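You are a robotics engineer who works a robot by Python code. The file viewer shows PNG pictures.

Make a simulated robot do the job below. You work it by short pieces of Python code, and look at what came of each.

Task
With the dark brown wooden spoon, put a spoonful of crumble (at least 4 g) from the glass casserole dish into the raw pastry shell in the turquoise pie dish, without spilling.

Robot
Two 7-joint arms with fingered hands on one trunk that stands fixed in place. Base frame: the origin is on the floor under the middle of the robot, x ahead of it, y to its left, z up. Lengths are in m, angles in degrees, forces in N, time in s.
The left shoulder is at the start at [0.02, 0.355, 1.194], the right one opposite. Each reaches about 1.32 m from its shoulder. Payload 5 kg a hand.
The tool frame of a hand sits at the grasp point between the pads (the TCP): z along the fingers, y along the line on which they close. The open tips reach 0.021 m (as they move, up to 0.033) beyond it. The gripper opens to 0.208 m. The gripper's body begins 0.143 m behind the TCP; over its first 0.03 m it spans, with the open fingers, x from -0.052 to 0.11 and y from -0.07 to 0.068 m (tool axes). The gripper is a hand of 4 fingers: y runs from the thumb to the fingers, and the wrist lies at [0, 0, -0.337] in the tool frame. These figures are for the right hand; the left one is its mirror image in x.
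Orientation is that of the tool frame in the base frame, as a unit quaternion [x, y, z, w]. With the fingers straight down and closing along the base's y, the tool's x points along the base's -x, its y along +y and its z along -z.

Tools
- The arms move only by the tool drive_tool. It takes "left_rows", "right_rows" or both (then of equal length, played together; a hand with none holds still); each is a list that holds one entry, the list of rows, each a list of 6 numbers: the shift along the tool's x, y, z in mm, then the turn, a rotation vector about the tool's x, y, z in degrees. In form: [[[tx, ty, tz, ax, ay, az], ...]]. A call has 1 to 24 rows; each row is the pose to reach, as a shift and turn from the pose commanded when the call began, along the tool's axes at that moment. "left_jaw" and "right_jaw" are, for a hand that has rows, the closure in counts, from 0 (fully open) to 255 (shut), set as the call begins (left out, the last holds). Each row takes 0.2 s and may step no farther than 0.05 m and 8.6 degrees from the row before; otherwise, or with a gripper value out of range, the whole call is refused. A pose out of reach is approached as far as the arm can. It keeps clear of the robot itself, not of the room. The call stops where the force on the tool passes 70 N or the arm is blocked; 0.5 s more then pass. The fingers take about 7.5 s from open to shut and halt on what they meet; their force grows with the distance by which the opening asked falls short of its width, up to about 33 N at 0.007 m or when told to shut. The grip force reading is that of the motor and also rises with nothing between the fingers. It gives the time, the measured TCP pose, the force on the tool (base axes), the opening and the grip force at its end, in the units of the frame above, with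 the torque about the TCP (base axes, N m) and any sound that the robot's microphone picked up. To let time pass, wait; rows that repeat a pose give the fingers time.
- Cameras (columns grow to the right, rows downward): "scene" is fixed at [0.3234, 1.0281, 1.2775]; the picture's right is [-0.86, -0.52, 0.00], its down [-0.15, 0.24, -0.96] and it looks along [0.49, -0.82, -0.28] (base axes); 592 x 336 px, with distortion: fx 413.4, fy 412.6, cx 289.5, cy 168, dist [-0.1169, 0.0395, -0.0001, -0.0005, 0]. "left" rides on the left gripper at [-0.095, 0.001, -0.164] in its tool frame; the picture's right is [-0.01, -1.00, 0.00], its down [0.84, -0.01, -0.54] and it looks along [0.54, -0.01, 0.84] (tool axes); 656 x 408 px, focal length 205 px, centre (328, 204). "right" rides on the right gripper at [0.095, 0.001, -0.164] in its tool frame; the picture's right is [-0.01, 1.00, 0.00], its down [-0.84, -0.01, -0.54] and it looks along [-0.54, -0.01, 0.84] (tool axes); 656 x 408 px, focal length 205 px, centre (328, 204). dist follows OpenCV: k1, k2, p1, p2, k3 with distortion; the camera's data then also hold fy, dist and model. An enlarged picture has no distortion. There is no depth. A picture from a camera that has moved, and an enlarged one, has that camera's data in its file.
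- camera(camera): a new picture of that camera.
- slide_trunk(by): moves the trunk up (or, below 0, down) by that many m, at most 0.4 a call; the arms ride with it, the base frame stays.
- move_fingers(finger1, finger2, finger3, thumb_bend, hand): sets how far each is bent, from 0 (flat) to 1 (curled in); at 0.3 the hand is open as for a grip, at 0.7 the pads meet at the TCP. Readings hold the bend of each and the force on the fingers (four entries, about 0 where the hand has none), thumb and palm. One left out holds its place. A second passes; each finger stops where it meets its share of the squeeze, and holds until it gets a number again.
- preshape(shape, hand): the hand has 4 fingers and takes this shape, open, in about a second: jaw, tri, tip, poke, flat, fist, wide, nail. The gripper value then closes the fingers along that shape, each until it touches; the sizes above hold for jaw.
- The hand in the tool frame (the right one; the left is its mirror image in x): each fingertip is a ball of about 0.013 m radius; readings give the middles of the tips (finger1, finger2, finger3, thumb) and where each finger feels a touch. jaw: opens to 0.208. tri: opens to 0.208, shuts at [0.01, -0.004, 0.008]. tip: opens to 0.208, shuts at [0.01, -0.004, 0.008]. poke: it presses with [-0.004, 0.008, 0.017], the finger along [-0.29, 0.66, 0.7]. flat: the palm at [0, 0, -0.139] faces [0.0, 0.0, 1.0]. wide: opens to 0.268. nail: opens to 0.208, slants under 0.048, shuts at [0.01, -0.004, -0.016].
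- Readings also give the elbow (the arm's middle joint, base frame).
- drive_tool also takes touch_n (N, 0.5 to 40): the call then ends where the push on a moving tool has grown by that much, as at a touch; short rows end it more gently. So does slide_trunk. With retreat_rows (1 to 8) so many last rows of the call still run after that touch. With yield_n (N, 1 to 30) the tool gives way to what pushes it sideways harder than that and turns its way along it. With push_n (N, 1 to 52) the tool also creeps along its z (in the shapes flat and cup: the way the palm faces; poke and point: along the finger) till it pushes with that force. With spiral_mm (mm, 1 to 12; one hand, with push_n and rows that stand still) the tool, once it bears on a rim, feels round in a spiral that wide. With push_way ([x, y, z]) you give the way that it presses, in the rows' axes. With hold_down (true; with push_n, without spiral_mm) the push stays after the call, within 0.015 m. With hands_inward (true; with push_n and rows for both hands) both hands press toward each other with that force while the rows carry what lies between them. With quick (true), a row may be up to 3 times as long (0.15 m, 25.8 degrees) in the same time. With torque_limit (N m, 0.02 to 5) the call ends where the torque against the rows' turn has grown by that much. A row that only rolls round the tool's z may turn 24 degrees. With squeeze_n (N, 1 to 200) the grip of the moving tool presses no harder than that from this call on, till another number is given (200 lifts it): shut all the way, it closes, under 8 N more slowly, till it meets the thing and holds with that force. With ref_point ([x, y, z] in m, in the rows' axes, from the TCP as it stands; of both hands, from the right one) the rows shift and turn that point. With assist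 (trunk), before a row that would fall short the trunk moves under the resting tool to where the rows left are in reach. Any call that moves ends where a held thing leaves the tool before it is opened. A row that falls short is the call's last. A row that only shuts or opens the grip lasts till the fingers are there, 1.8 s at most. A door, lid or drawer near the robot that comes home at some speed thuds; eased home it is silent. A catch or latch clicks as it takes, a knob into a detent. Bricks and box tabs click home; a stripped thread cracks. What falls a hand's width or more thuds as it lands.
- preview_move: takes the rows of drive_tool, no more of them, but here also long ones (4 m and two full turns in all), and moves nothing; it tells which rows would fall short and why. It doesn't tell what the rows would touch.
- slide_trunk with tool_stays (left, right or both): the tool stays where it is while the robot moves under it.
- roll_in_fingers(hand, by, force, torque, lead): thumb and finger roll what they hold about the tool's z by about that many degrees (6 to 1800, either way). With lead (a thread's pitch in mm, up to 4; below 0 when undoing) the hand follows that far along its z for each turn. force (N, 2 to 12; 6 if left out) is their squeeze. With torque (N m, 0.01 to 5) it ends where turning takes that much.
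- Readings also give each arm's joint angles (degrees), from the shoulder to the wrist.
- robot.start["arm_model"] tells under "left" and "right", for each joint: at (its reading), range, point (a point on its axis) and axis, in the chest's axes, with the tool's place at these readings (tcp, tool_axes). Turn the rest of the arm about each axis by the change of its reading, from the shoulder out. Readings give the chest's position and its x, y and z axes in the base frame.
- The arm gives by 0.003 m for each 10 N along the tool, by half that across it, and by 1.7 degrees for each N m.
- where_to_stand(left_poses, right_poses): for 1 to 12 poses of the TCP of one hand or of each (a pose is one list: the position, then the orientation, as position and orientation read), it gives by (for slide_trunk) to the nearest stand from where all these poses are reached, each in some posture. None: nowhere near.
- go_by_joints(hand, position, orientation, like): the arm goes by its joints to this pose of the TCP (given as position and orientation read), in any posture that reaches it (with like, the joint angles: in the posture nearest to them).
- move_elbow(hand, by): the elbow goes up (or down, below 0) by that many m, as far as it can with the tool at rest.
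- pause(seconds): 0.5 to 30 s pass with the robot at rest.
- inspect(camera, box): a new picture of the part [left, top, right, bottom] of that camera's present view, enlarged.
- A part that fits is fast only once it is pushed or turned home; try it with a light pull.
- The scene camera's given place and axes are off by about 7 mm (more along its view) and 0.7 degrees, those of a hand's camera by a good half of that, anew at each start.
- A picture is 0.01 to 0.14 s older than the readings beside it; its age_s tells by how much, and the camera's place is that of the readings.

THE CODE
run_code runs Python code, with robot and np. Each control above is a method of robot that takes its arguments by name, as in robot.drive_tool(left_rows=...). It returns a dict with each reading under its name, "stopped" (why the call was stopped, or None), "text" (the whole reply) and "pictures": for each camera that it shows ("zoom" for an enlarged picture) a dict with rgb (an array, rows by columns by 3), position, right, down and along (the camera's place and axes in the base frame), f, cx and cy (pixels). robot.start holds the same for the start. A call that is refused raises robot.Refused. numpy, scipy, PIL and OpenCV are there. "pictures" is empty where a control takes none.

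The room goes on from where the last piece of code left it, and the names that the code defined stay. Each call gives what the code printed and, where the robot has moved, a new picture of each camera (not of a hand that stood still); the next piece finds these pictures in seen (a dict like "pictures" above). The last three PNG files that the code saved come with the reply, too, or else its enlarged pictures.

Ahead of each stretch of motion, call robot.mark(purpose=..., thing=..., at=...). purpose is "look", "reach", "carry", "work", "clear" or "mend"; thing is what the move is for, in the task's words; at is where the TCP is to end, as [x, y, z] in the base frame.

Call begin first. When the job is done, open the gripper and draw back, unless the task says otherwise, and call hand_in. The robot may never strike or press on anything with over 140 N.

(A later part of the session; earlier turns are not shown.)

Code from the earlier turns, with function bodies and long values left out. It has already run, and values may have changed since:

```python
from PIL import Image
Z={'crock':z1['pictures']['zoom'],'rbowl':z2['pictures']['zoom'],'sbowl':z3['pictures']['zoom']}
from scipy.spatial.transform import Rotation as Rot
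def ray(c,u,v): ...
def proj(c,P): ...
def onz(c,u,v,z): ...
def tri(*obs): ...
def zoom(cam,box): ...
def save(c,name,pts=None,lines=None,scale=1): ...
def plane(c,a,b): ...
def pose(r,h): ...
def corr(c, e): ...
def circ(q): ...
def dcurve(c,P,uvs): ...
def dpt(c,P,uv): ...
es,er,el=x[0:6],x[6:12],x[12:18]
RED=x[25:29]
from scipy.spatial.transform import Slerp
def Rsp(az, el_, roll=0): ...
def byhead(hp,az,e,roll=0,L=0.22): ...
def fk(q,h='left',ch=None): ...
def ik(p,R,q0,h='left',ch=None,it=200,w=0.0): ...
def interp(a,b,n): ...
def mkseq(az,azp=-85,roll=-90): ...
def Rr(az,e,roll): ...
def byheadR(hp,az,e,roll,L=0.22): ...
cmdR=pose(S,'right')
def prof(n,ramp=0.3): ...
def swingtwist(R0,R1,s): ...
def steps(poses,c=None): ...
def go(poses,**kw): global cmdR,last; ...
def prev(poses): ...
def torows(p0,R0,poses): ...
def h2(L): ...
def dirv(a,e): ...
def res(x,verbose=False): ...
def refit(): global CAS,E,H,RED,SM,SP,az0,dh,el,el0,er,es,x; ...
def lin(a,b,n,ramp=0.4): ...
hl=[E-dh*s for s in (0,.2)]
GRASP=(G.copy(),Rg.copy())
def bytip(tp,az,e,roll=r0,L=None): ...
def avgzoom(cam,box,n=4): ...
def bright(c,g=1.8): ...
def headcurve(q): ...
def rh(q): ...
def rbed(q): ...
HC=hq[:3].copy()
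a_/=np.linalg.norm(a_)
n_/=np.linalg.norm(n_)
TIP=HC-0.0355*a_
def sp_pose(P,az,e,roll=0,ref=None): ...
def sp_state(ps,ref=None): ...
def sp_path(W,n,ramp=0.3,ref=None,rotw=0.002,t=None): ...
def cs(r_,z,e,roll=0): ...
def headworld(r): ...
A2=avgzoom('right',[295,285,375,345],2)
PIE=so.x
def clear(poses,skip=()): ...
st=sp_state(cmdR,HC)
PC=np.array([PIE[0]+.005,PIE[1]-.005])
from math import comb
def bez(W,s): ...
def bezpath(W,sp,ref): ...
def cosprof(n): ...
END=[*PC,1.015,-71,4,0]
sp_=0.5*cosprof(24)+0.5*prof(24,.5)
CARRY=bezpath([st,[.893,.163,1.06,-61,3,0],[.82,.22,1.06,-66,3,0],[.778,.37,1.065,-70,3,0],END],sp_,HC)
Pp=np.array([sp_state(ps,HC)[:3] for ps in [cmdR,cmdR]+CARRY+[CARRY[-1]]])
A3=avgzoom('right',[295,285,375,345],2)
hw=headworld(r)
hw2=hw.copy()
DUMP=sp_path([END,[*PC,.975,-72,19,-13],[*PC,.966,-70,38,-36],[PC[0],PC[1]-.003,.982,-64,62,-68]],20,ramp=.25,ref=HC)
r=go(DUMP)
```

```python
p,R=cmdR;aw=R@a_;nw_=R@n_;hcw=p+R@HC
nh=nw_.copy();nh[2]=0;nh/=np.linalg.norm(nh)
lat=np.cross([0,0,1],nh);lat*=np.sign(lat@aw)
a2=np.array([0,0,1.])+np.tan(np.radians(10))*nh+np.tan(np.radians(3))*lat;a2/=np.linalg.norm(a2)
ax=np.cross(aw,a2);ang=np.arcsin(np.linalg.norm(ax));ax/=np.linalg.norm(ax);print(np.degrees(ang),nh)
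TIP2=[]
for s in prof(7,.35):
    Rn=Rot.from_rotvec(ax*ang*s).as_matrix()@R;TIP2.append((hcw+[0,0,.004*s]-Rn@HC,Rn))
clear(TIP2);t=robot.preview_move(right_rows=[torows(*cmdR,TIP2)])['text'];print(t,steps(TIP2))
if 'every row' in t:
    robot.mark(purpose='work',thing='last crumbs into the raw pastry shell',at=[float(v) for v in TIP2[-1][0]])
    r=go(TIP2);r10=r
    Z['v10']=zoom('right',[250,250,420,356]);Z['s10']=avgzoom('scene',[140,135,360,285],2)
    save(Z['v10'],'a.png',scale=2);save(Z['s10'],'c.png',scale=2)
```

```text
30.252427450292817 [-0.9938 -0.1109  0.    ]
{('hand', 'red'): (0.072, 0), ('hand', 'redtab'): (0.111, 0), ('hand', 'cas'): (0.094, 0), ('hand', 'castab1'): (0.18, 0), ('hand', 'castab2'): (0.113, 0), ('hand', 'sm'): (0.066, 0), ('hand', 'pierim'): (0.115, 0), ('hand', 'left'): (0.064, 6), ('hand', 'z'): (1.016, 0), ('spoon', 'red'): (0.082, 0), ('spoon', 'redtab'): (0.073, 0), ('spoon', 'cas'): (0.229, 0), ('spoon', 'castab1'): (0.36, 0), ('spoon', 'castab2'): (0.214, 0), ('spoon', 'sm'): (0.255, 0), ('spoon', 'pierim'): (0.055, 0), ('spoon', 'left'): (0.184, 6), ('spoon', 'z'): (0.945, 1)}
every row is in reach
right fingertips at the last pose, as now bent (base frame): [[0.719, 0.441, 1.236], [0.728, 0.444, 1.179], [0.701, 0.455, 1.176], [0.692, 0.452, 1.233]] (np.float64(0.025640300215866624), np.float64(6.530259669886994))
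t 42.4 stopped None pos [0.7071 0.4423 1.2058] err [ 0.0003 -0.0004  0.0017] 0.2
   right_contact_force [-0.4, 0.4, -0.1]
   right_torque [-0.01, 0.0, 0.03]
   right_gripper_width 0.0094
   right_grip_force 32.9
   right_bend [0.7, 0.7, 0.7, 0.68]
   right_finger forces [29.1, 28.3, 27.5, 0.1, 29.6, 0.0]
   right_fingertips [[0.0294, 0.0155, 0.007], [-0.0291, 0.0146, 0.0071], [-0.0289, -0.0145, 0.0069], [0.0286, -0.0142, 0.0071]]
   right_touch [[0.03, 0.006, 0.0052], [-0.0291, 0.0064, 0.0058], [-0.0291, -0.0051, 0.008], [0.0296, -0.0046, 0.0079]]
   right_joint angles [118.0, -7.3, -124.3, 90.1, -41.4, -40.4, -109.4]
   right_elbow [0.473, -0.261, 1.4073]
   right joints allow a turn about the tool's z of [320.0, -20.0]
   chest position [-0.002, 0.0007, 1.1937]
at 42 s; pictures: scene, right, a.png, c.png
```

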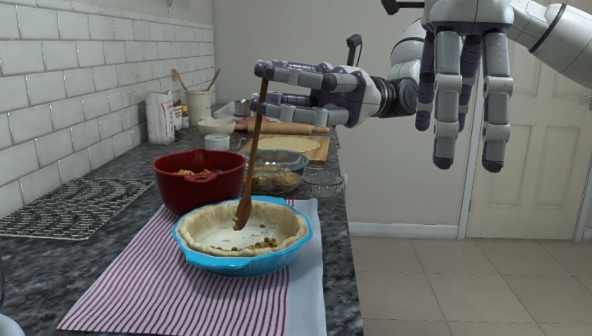

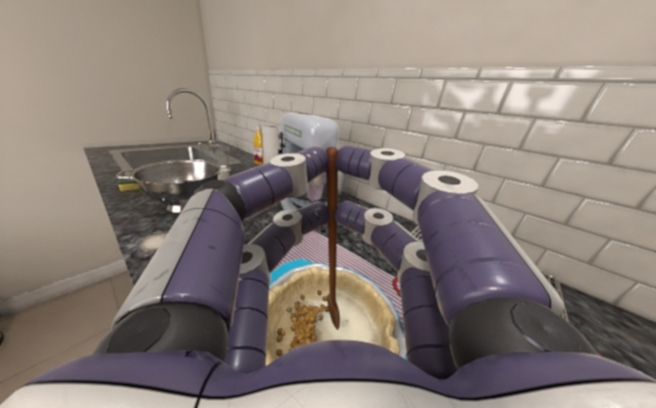

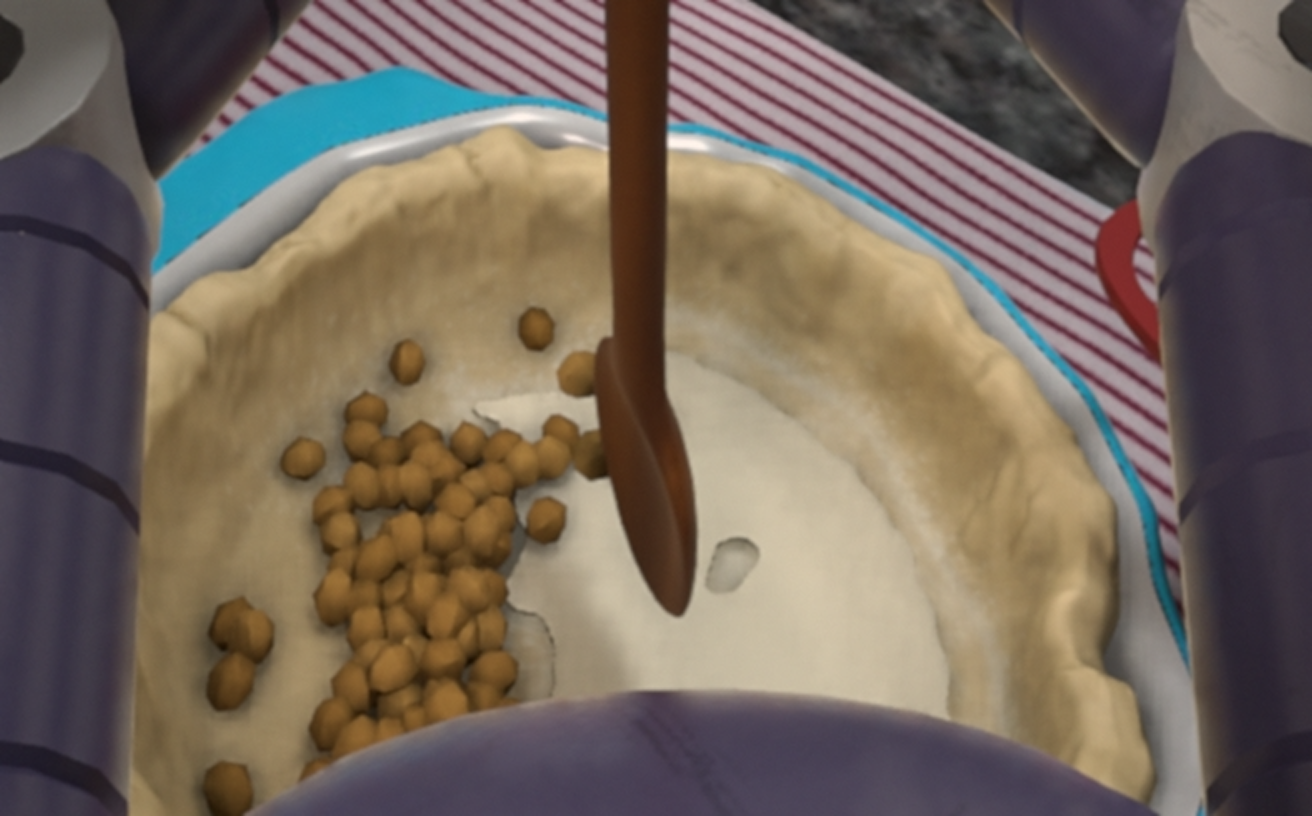

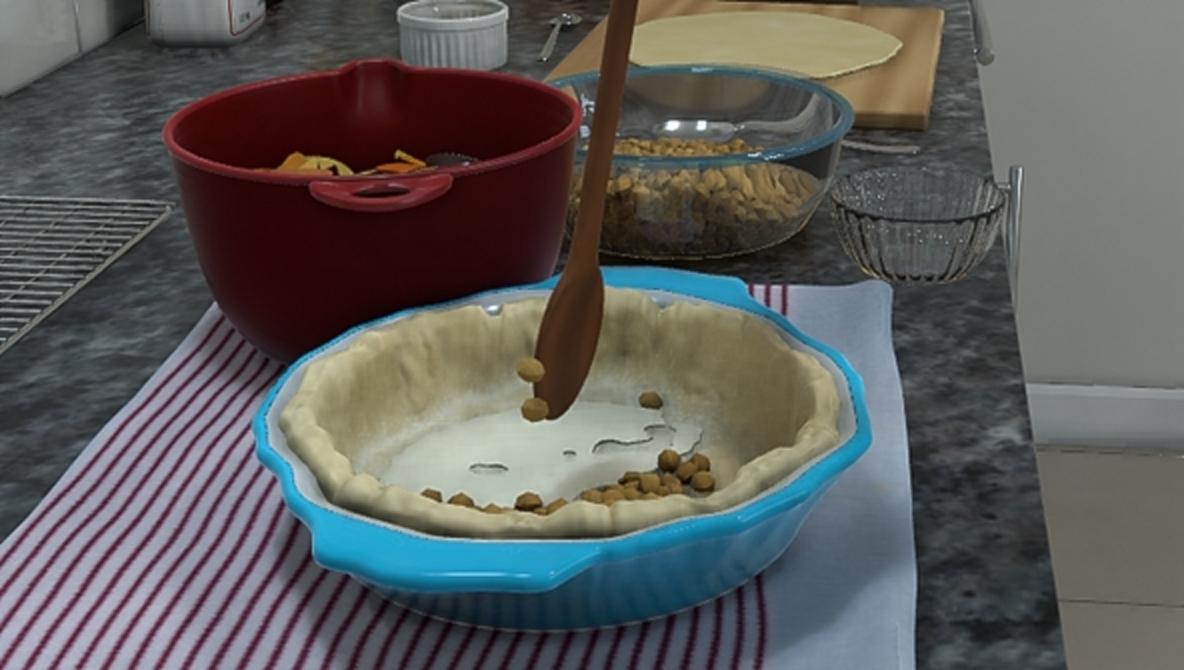

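```python
p,R=cmdR
SH=[(p+[0,0,z],R) for z in [.02,.045,0,.045,0,0]]
robot.mark(purpose='work',thing='last crumbs into the raw pastry shell',at=[float(v) for v in p])
r=go(SH,quick=True);r11=r
Z['v11']=zoom('right',[250,250,420,356]);Z['s11']=avgzoom('scene',[140,135,360,285],2)
save(Z['v11'],'a.png',scale=2);save(Z['s11'],'c.png',scale=2)
```

```text
t 44.1 stopped None pos [0.7055 0.4414 1.2054] err [-0.0013 -0.0013  0.0013] 0.26
   right_contact_force [0.5, 0.7, -0.3]
   right_torque [0.02, 0.05, 0.01]
   right_gripper_width 0.0094
   right_grip_force 33.2
   right_bend [0.7, 0.7, 0.7, 0.68]
   right_finger forces [29.2, 28.3, 27.5, 0.0, 29.7, 0.0]
   right_fingertips [[0.0294, 0.0155, 0.007], [-0.0291, 0.0146, 0.0071], [-0.0289, -0.0145, 0.0069], [0.0286, -0.0142, 0.0071]]
   right_touch [[0.0286, 0.0062, 0.0057], [-0.03, 0.0059, 0.0061], [-0.0297, -0.0048, 0.0079], [0.0287, -0.0056, 0.008]]
   right_joint angles [117.7, -7.0, -123.9, 90.5, -41.2, -40.4, -110.0]
   right_elbow [0.4753, -0.2623, 1.4084]
   right joints allow a turn about the tool's z of [320.0, -20.0]
   chest position [-0.0019, 0.0008, 1.1932]
at 44 s; pictures: scene, a.png, c.png
```

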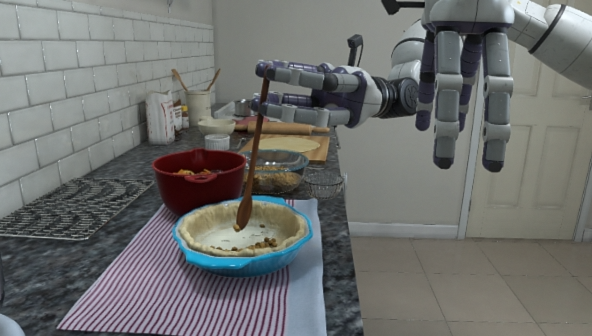

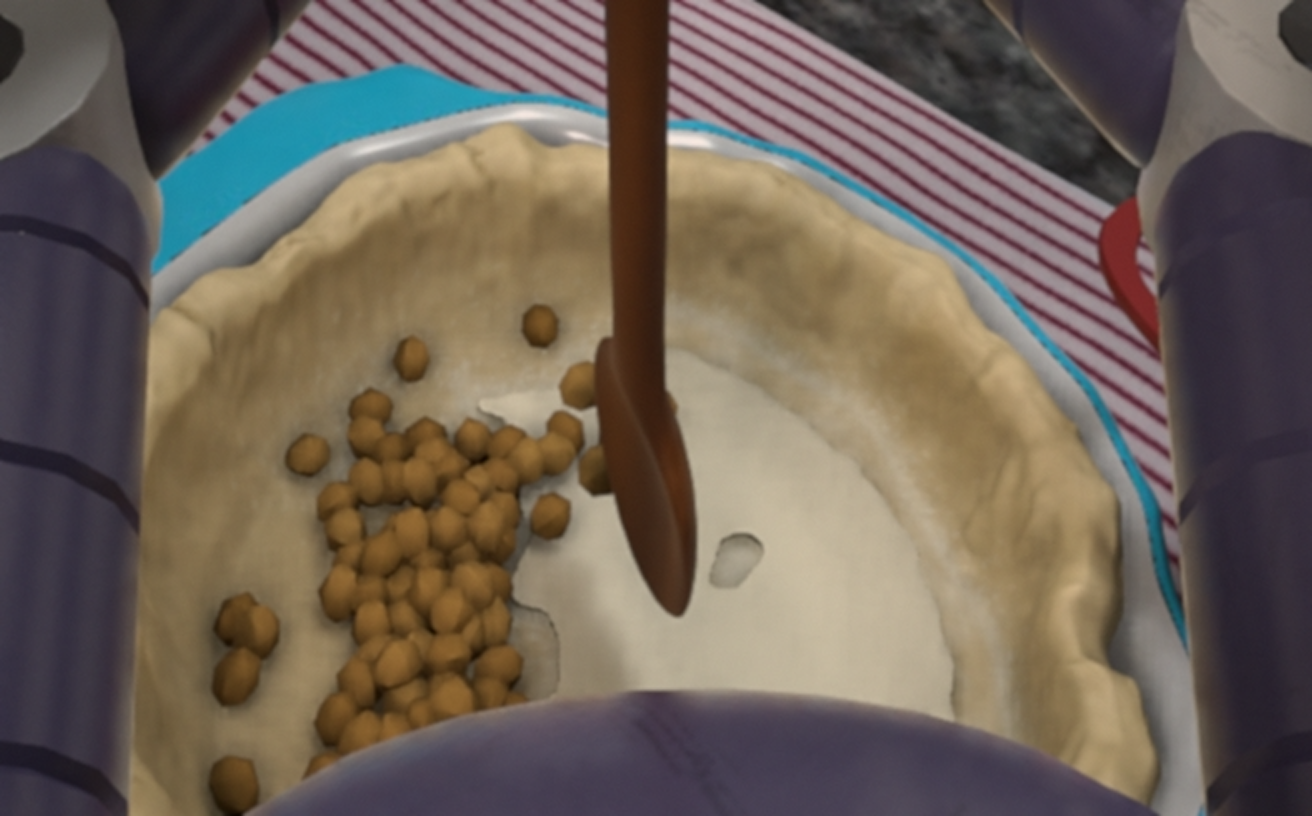

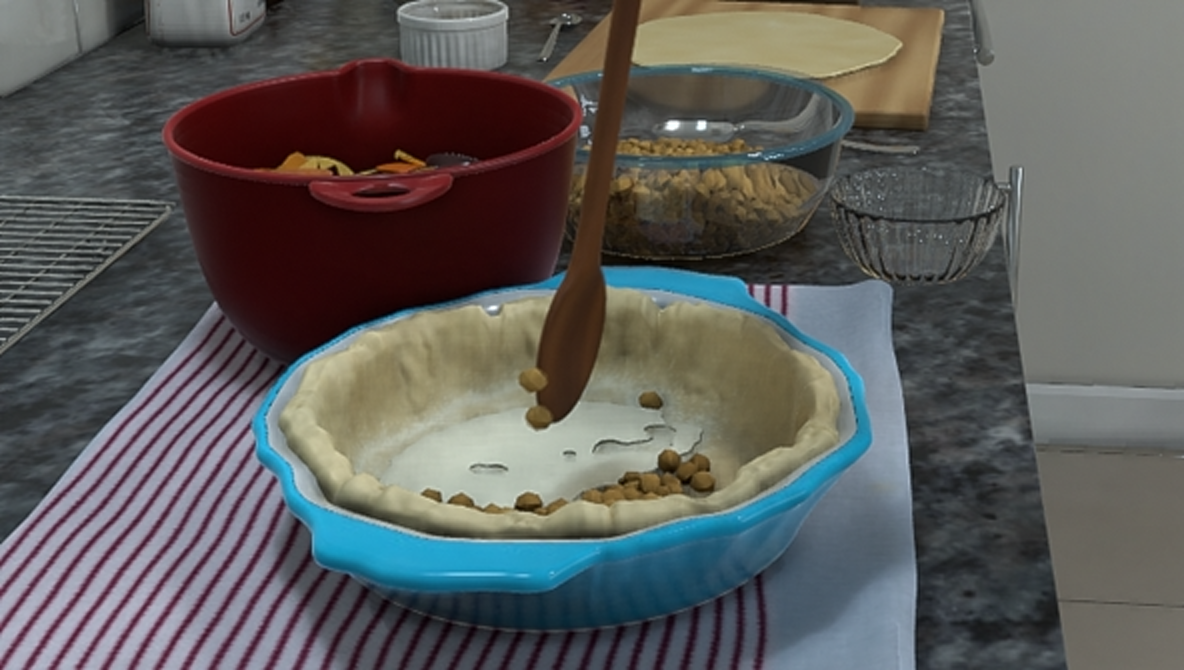

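```python
ims=[zoom('scene',[215,195,275,245])['rgb'][:,130:460]];ims2=[zoom('right',[295,285,375,345])['rgb'][:,170:500]]
for k in range(3):
    r=robot.pause(seconds=2);print(r['time'])
    ims.append(zoom('scene',[215,195,275,245])['rgb'][:,130:460]);ims2.append(zoom('right',[295,285,375,345])['rgb'][:,170:500])
Image.fromarray(np.vstack([np.hstack(ims),np.hstack(ims2)])).save('a.png')
```

```text
47.0
49.0
51.0
at 51 s; pictures: scene, a.png
```

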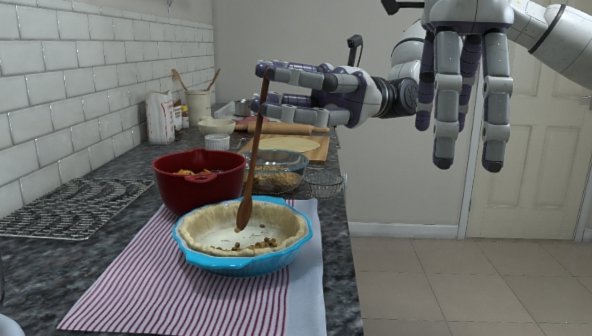

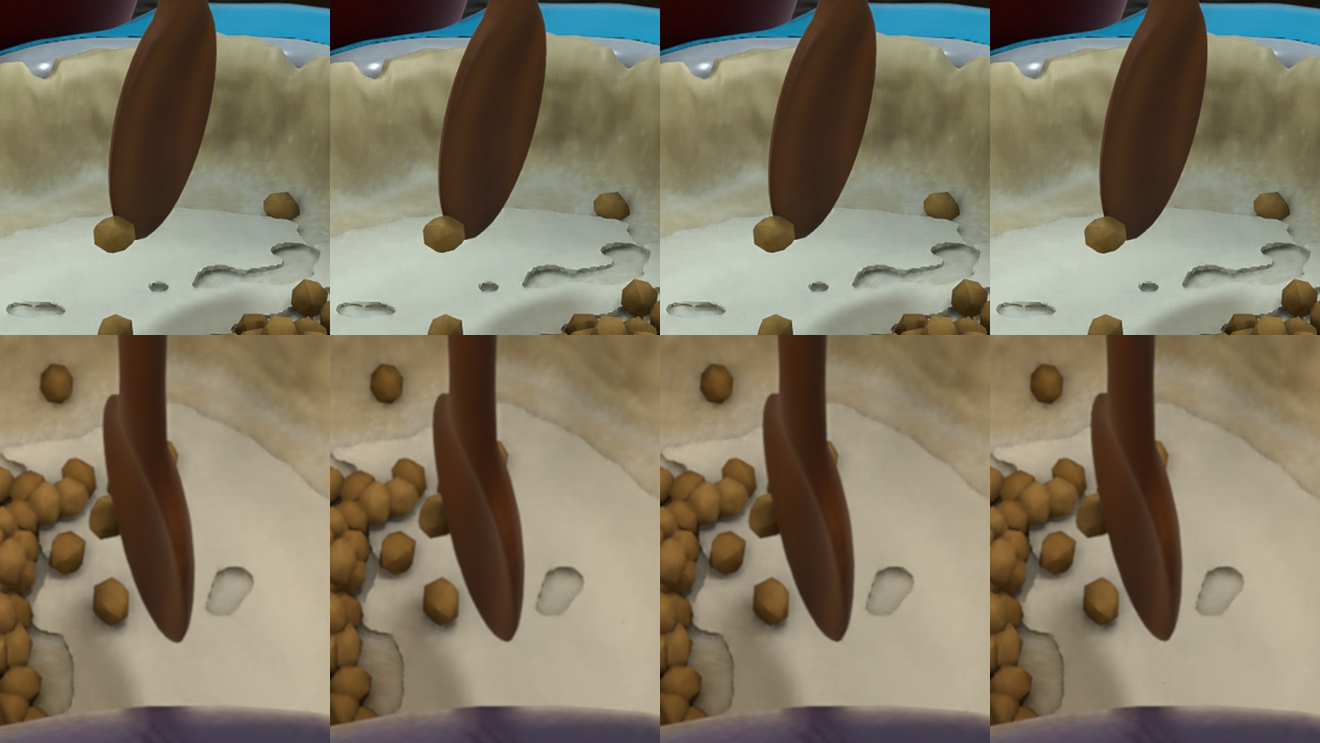

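```python
cv=corr(Z['v11'],er);cs_=corr(Z['s11'],es)
Pg=onz(cv,*h2([(550,515)])[0],.922);print('crumb dia mm',40/2/cv['f']*((Pg-cv['position'])@cv['along'])*1000)
Pg=onz(cs_,*h2([(650,400)])[0],.922);print('crumb dia mm',21/2/cs_['f']*((Pg-cs_['position'])@cs_['along'])*1000)
g0=sp_state(GRASP);fr=-dirv(g0[3],0);base=g0[:3]-0.0478*fr
def rs(r_,z,e): return np.r_[np.r_[base[:2],z]+r_*fr,g0[3],e,g0[5]]
A0=rs(.005,1.003,62);pe,Re=sp_pose(A0[:3],*A0[3:])
tp0=cmdR[0]+cmdR[1]@TIP
W=[tp0,tp0+[.01,-.005,.15],A0[:3]+[-.015,.008,.135],A0[:3]]
u=np.linspace(0,1,400);B=bez(W,u);L=np.r_[0,np.cumsum(np.linalg.norm(np.diff(B,axis=0),axis=1))]
sp_=prof(17,.3);sl=Slerp([0,1],Rot.from_matrix([cmdR[1],Re]))
BACK=[]
for s,P in zip(sp_,bez(W,np.interp(sp_,L/L[-1],u))):
    Rn=sl(min(1,s)).as_matrix();BACK.append((P-Rn@TIP,Rn))
INS=sp_path([A0,rs(.025,.962,55),rs(.041,.935,45),rs(.048,.927,36.3)],16,ramp=.2)
clear(BACK);prev(BACK+INS[3::4]);print(steps(BACK))
```

```text
crumb dia mm 9.71332243667482
crumb dia mm 9.826019532666324
{('hand', 'red'): (0.15, 16), ('hand', 'redtab'): (0.163, 0), ('hand', 'cas'): (0.199, 16), ('hand', 'castab1'): (0.241, 16), ('hand', 'castab2'): (0.205, 16), ('hand', 'sm'): (0.18, 0), ('hand', 'pierim'): (0.15, 0), ('hand', 'left'): (0.064, 0), ('hand', 'z'): (1.111, 0), ('spoon', 'red'): (-0.005, 16), ('spoon', 'redtab'): (0.041, 7), ('spoon', 'cas'): (0.111, 16), ('spoon', 'castab1'): (0.25, 16), ('spoon', 'castab2'): (0.097, 16), ('spoon', 'sm'): (0.235, 16), ('spoon', 'pierim'): (0.058, 1), ('spoon', 'left'): (0.185, 0), ('spoon', 'z'): (0.95, 0)}
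(np.float64(0.05293495398693082), np.float64(9.203197499911719)) every row is in reach
right fingertips at the last pose, as now bent (base frame): [[1.092, 0.245, 1.087], [1.054, 0.272, 1.054], [1.052, 0.294, 1.073], [1.091, 0.266, 1.107]]
(np.float64(0.04100626597427953), np.float64(5.078007783532536))
at 51 s; pictures: scene
```

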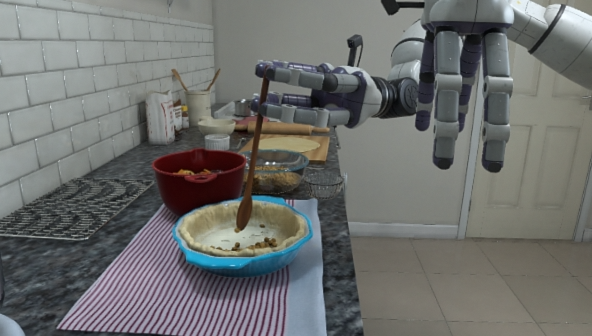

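```python
robot.mark(purpose='carry',thing='dark brown wooden spoon back to the red bowl',at=[float(v) for v in INS[-1][0]])
r=go(BACK);r12=r
Z['v12']=zoom('right',[250,250,420,356]);Z['s12']=avgzoom('scene',[140,135,360,285],2)
if r['stopped'] is None:
    r=go(INS,touch_n=4);r13=r;print(sp_state(pose(r,'right')))
Z['v13']=zoom('right',[230,130,440,350]);Z['s13']=zoom('scene',[140,85,300,220])
save(Z['v12'],'a.png',scale=2);save(corr(Z['v13'],er),'b.png',None,[circ(RED),headworld(r)],scale=2);save(corr(Z['s13'],es),'c.png',None,[circ(RED),hl],scale=2)
```

```text
t 54.9 stopped None pos [1.0323 0.2929 1.234 ] err [ 0.0016 -0.001   0.0014] 0.2
   right_contact_force [-0.3, 0.5, -0.5]
   right_torque [-0.01, -0.02, -0.02]
   right_gripper_width 0.01
   right_grip_force 33.0
   right_bend [0.7, 0.7, 0.7, 0.68]
   right_finger forces [30.7, 28.1, 27.6, 0.1, 30.9, 0.0]
   right_fingertips [[0.0294, 0.0155, 0.007], [-0.0291, 0.0146, 0.0071], [-0.0289, -0.0145, 0.0069], [0.0297, -0.0139, 0.0072]]
   right_touch [[0.0303, 0.0059, 0.0058], [-0.0289, 0.0059, 0.0059], [-0.0293, -0.0057, 0.0082], [0.0294, -0.0044, 0.0075]]
   right_joint angles [119.7, -13.3, -124.7, 58.7, 54.3, -31.1, -153.4]
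   right_elbow [0.4554, -0.2059, 1.4183]
   right joints allow a turn about the tool's z of [250.0, 0.0]
   chest position [0.0009, 0.0003, 1.1937]
t 58.3 stopped stopped in row 8 (right hand): the force on the tool changed by as much as was asked; the commanded pose now lies on the row's line, as far along as the tool got pos [1.0348 0.2899 1.1813] err [-0.032   0.0226  0.0986] 19.32
   right_contact_force [1.1, -0.5, 0.8]
   right_torque [0.12, 0.01, -0.05]
   right_gripper_width 0.01
   right_grip_force 33.0
   right_bend [0.7, 0.7, 0.7, 0.68]
   right_finger forces [31.0, 27.9, 29.1, 0.1, 30.1, 0.0]
   right_fingertips [[0.0294, 0.0155, 0.007], [-0.0291, 0.0146, 0.0071], [-0.0289, -0.0145, 0.0069], [0.0282, -0.0146, 0.0072]]
   right_touch [[0.0293, 0.0061, 0.0068], [-0.0287, 0.0062, 0.0057], [-0.0297, -0.0051, 0.0083], [0.0293, -0.0041, 0.0071]]
   right_joint angles [116.2, -12.3, -123.7, 58.1, 56.3, -29.8, -152.6]
   right_elbow [0.4704, -0.2161, 1.3911]
   right joints allow a turn about the tool's z of [260.0, -10.0]
   chest position [0.001, 0.0002, 1.1937]
   stopped in row 8 (right hand) the force on the tool changed by as much as was asked; the commanded pose now lies on the row's line, as far along as the tool got
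[  0.9232   0.3792   0.9663 -36.4919  55.6133  10.6939]
at 59 s; pictures: scene, right, a.png, b.png, c.png
```

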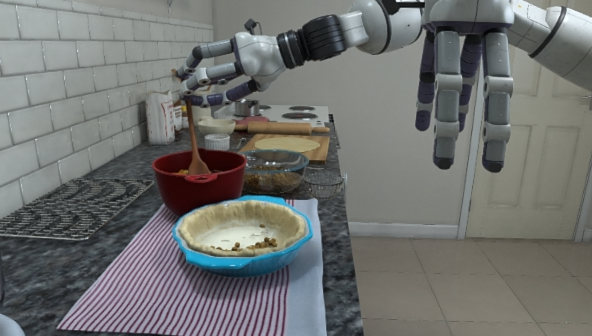

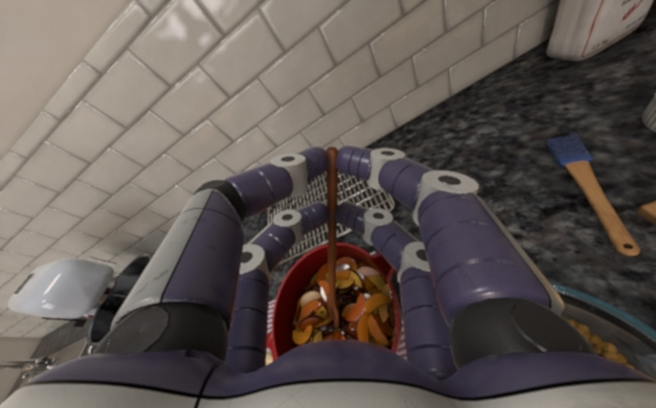

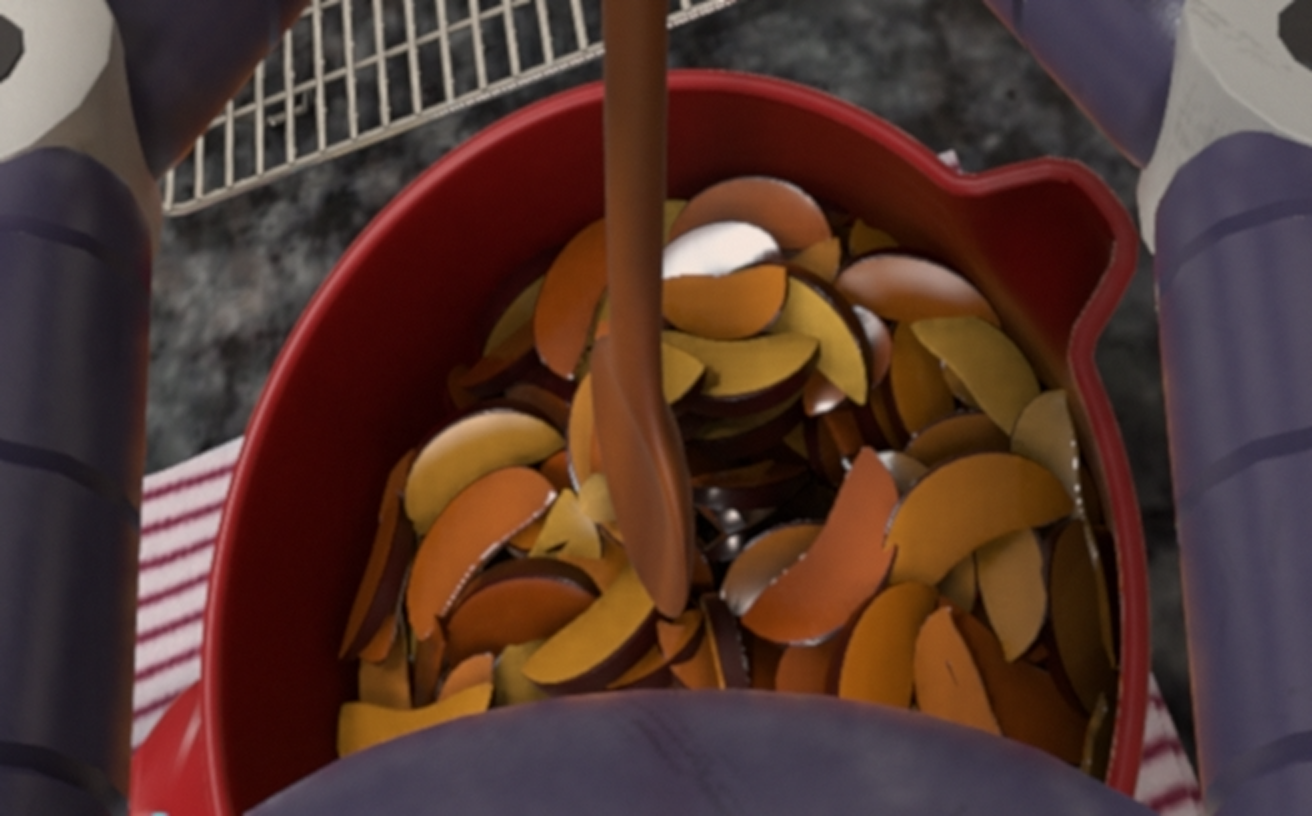

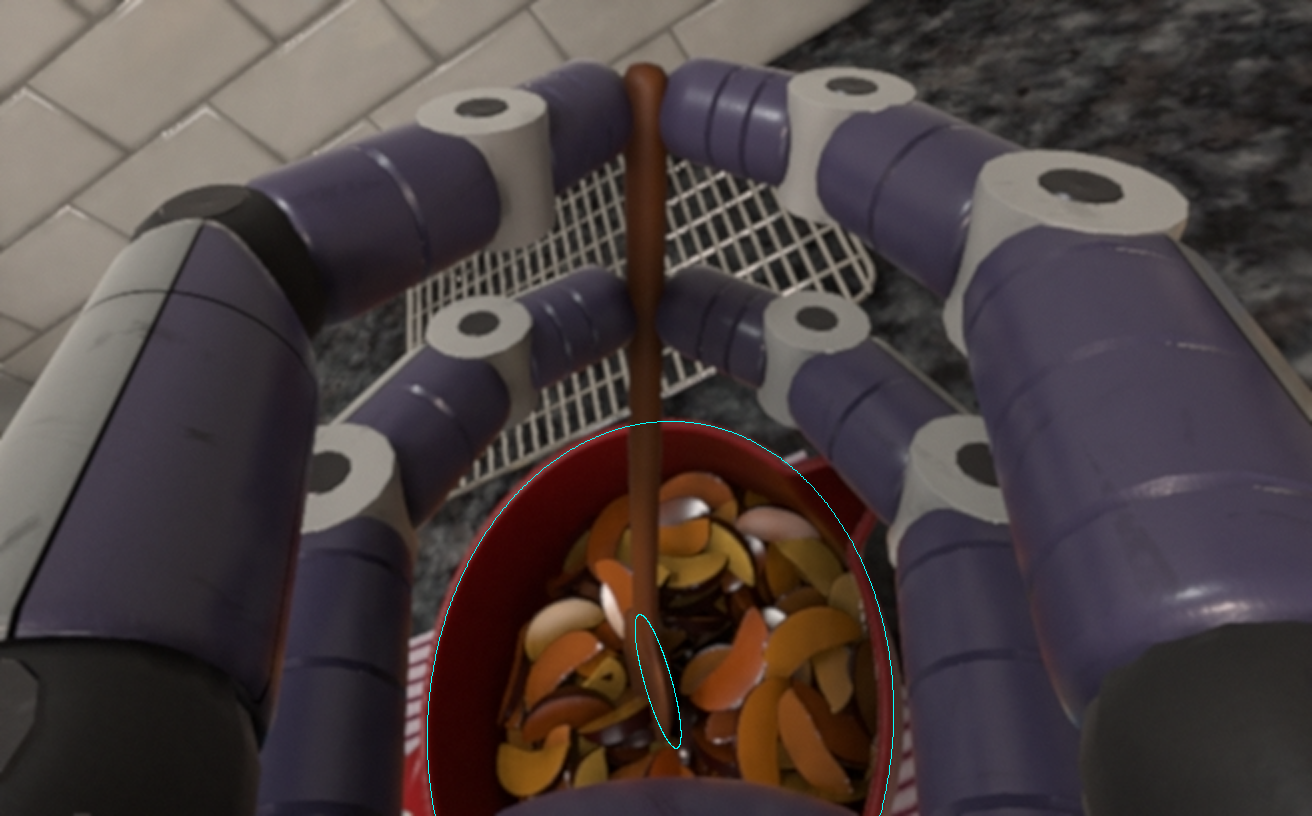

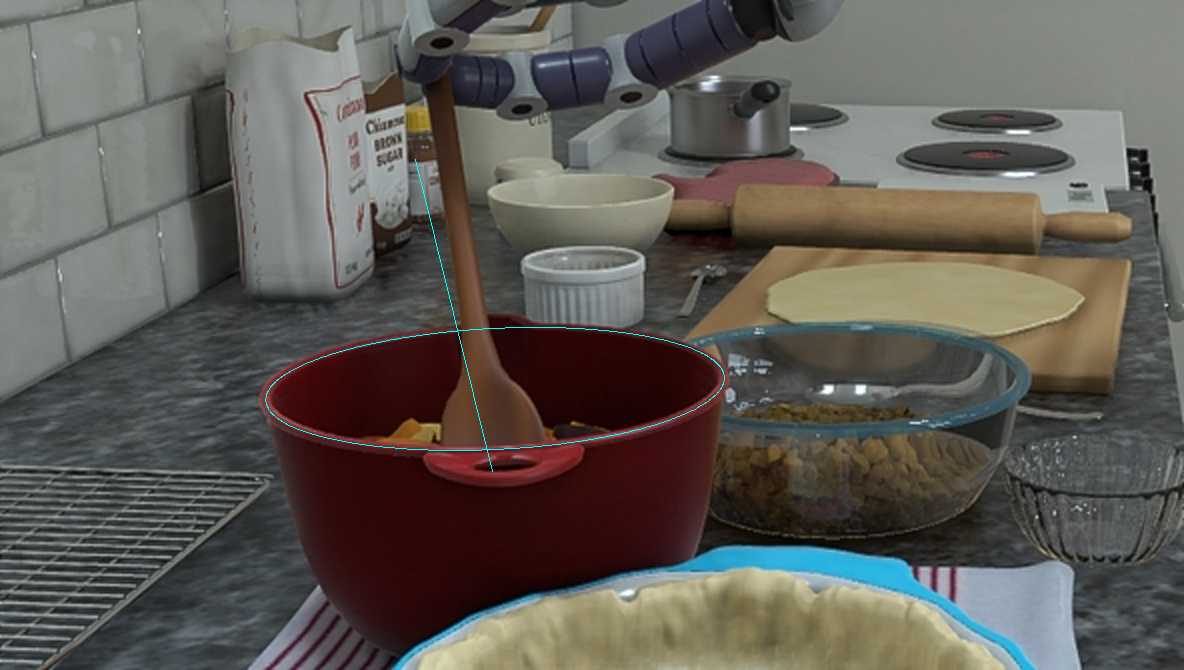

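```python
st=sp_state(cmdR);print(st)
INS2=sp_path([st,rs(.040,.952,44),rs(.056,.943,31.3)],12,ramp=.25)
t=robot.preview_move(right_rows=[torows(*cmdR,INS2)])['text'];print(t,steps(INS2))
p,R=INS2[-1];print('spout in tool',R.T@(SP-p))
if 'every row' in t:
    robot.mark(purpose='carry',thing='dark brown wooden spoon back to the red bowl',at=[float(v) for v in INS2[-1][0]])
    r=go(INS2,touch_n=8);r14=r;print(sp_state(pose(r,'right')))
    Z['v14']=zoom('right',[230,130,440,350]);Z['s14']=zoom('scene',[140,85,300,220])
    save(Z['s12'],'a.png',scale=2);save(corr(Z['v14'],er),'b.png',None,[circ(RED),headworld(r)],scale=2);save(corr(Z['s14'],es),'c.png',None,[circ(RED),hl],scale=2)
```

```text
[  0.9232   0.3792   0.9663 -36.4919  55.6133  10.6939]
right hand would fall short: row 10, 11, 12 (row 10: joint 7 at its end (1 is at the shoulder); short by 0.003 m and 1.0 degrees; another posture of the arm reaches the last pose; with assist the robot looks for a place from which the rows are in reach)
right fingertips at the last pose, as now bent (base frame): [[1.097, 0.243, 1.082], [1.056, 0.272, 1.052], [1.056, 0.292, 1.073], [1.097, 0.263, 1.103]] (np.float64(0.012851926802857088), np.float64(2.8488263839837105))
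spout in tool [-0.0627  0.0293 -0.0011]
at 61 s; pictures: scene
```

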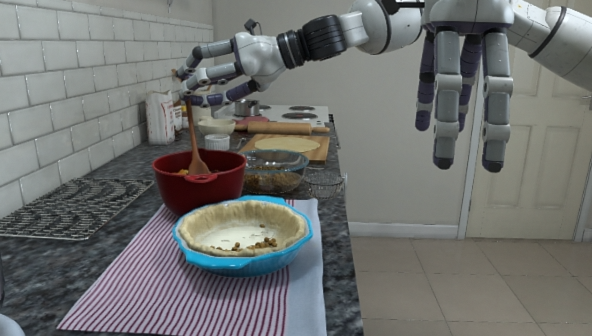

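```python
a=rs(.040,.952,44);a[5]=7;b=rs(.056,.943,31.3);b[5]=3
INS2=sp_path([st,a,b],12,ramp=.25)
t=robot.preview_move(right_rows=[torows(*cmdR,INS2)])['text'];print(t,steps(INS2))
p,R=INS2[-1];print('spout in tool',R.T@(SP-p));clear(INS2,skip=('spoon',))
if 'every row' in t:
    robot.mark(purpose='carry',thing='dark brown wooden spoon back to the red bowl',at=[float(v) for v in INS2[-1][0]])
    r=go(INS2,touch_n=8);r14=r;print(sp_state(pose(r,'right')))
    Z['v14']=zoom('right',[230,130,440,350]);Z['s14']=zoom('scene',[140,85,300,220])
    save(Z['s12'],'a.png',scale=2);save(corr(Z['v14'],er),'b.png',None,[circ(RED),headworld(r)],scale=2);save(corr(Z['s14'],es),'c.png',None,[circ(RED),hl],scale=2)
```

```text
every row is in reach
right fingertips at the last pose, as now bent (base frame): [[1.099, 0.244, 1.081], [1.058, 0.273, 1.052], [1.054, 0.291, 1.074], [1.096, 0.262, 1.104]] (np.float64(0.012917903467663245), np.float64(2.9799471112414158))
spout in tool [-0.0628  0.0279 -0.0047]
{('hand', 'red'): (0.029, 11), ('hand', 'redtab'): (0.185, 5), ('hand', 'cas'): (0.042, 11), ('hand', 'castab1'): (0.1, 11), ('hand', 'castab2'): (0.076, 11), ('hand', 'sm'): (0.16, 11), ('hand', 'pierim'): (0.214, 11), ('hand', 'left'): (0.239, 0), ('hand', 'z'): (1.025, 11)}
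t 69.0 stopped None pos [1.0731 0.2614 1.0811] err [ 0.0024 -0.0025  0.0016] 0.85
   right_contact_force [3.1, -2.2, 3.6]
   right_torque [0.29, 0.25, -0.09]
   right_gripper_width 0.01
   right_grip_force 32.9
   right_bend [0.7, 0.7, 0.7, 0.68]
   right_finger forces [32.5, 26.3, 31.5, 0.1, 28.6, 0.0]
   right_fingertips [[0.0294, 0.0155, 0.007], [-0.0286, 0.0137, 0.006], [-0.0289, -0.0145, 0.0069], [0.0298, -0.0138, 0.007]]
   right_touch [[0.0299, 0.0053, 0.0054], [-0.0286, 0.006, 0.006], [-0.0304, -0.0047, 0.0075], [0.0301, -0.0038, 0.0071]]
   right_joint angles [105.2, -6.2, -121.2, 51.2, 81.5, -11.1, -168.3]
   right_elbow [0.5133, -0.2657, 1.3047]
   right joints allow a turn about the tool's z of [360.0, -10.0]
   chest position [0.0011, 0.0001, 1.1937]
[  0.8991   0.3971   0.9471 -36.4161  30.6497   2.4421]
at 69 s; pictures: scene, right, a.png, b.png, c.png
```

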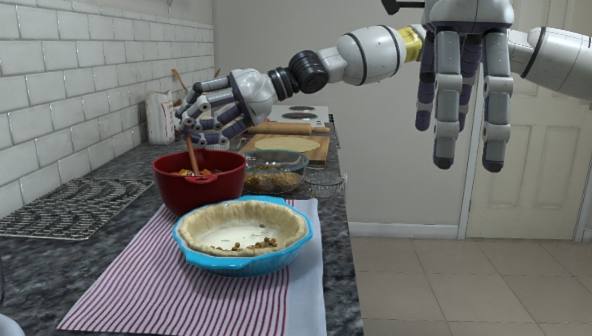

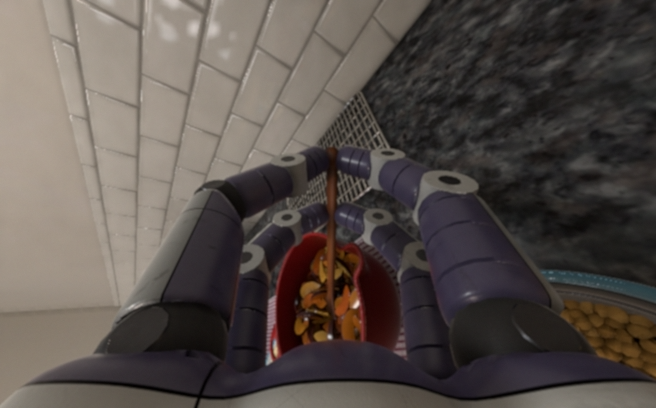

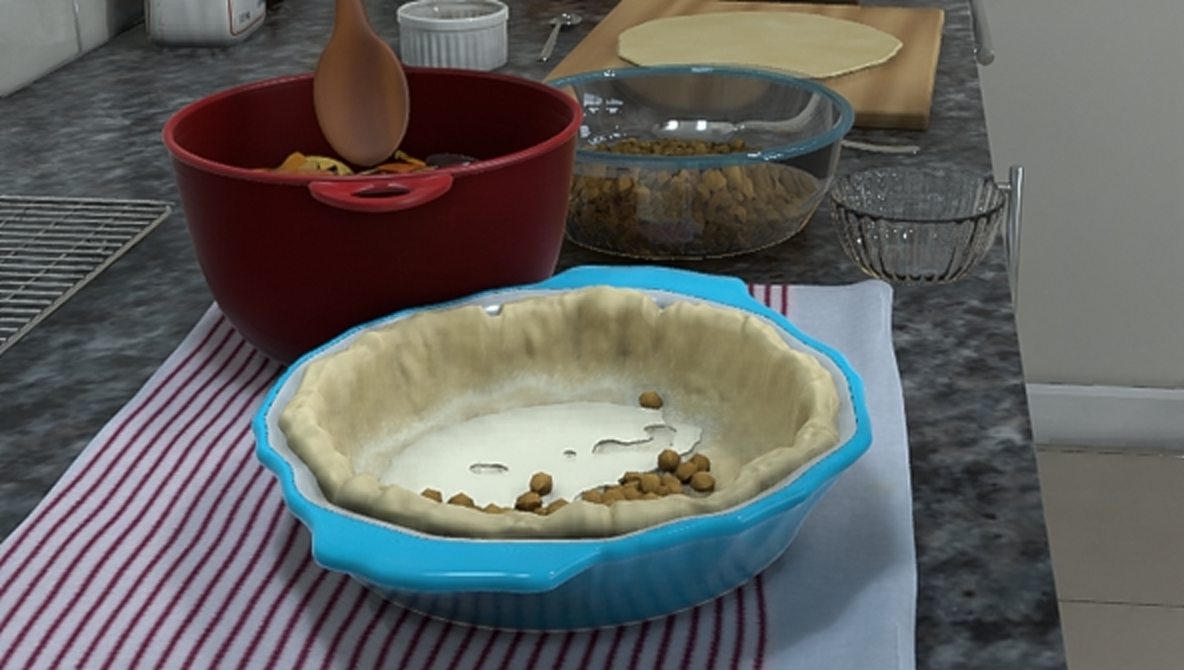

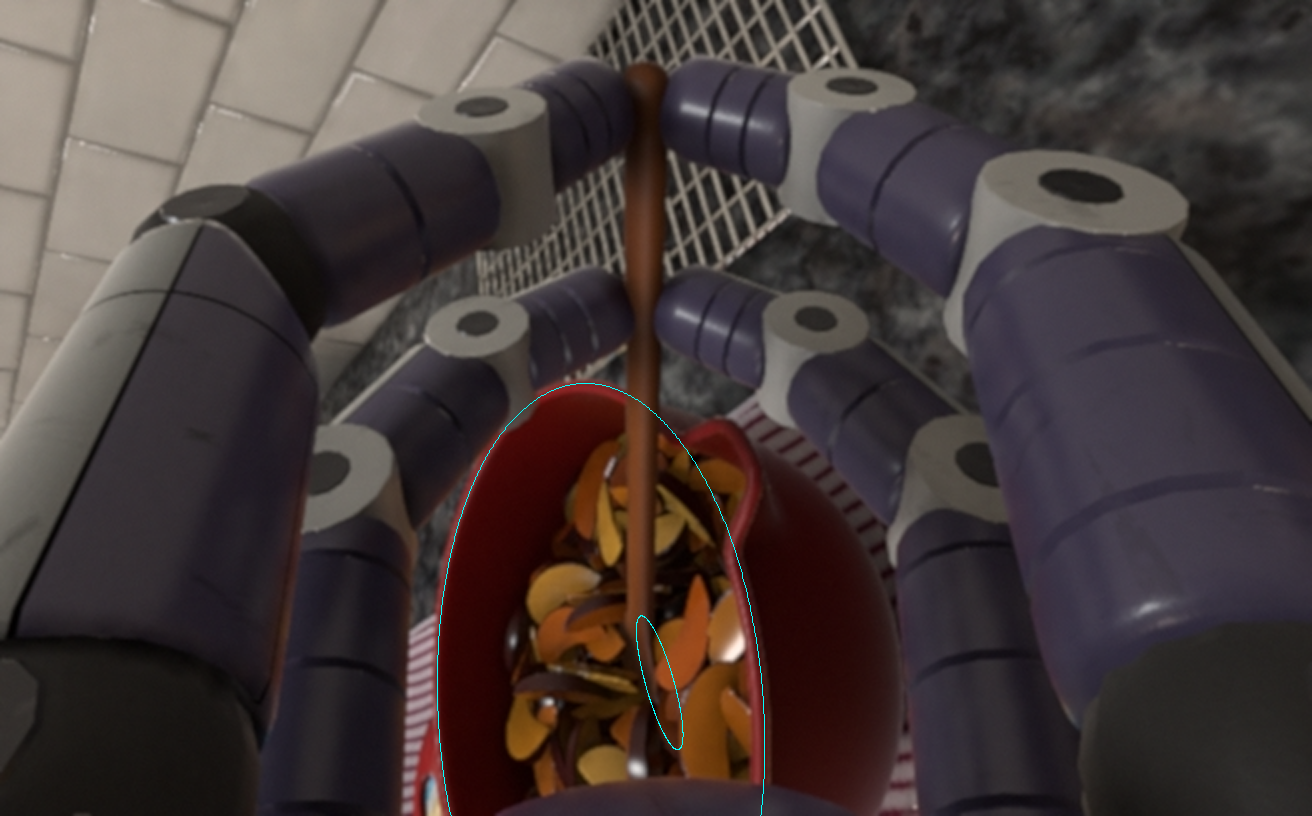

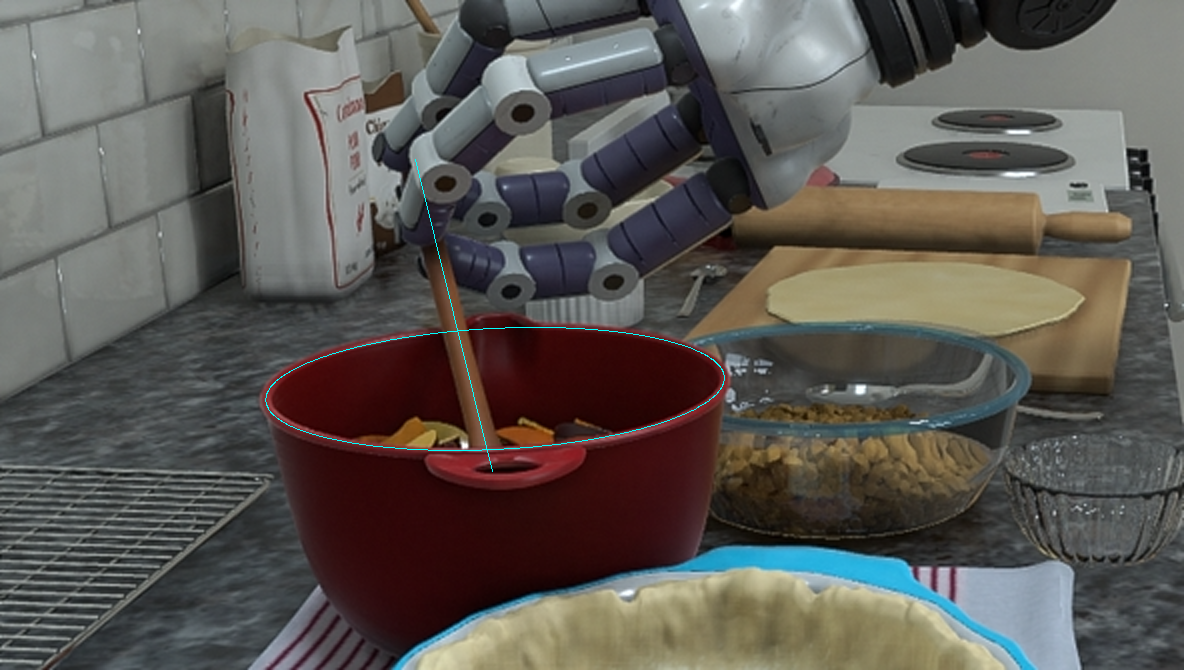

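```python
p,R=cmdR
HOME=np.array([.80,.12,1.20])
robot.mark(purpose='clear',thing='dark brown wooden spoon',at=[float(v) for v in HOME])
pm,Rm=pose(r,'right')
r=go([((p+pm)/2,R),(pm,R),(pm,R)],right_jaw=208);r15=r
Z['v15']=zoom('right',[230,130,440,350]);Z['s15']=zoom('scene',[140,85,300,220])
save(Z['v15'],'b.png');save(corr(Z['s15'],es),'c.png',None,[hl],scale=2)
```

```text
t 70.4 stopped None pos [1.0736 0.2614 1.0819] err [0.0005 0.     0.0008] 0.42
   right_contact_force [0.8, 1.0, -0.1]
   right_torque [-0.05, -0.01, -0.05]
   right_gripper_width 0.0399
   right_grip_force 0.0
   right_bend [0.62, 0.63, 0.63, 0.62]
   right_finger forces [0.1, 0.0, 0.0, 0.0, 0.0, 0.0]
   right_fingertips [[0.0291, 0.0332, 0.0082], [-0.029, 0.0304, 0.0079], [-0.0285, -0.0315, 0.0085], [0.0306, -0.032, 0.008]]
   right_joint angles [105.2, -6.1, -121.3, 51.2, 82.1, -11.1, -169.5]
   right_elbow [0.5098, -0.2682, 1.3076]
   right joints allow a turn about the tool's z of [360.0, -10.0]
   chest position [0.0009, 0.0003, 1.1937]
at 71 s; pictures: scene, right, b.png, c.png
```

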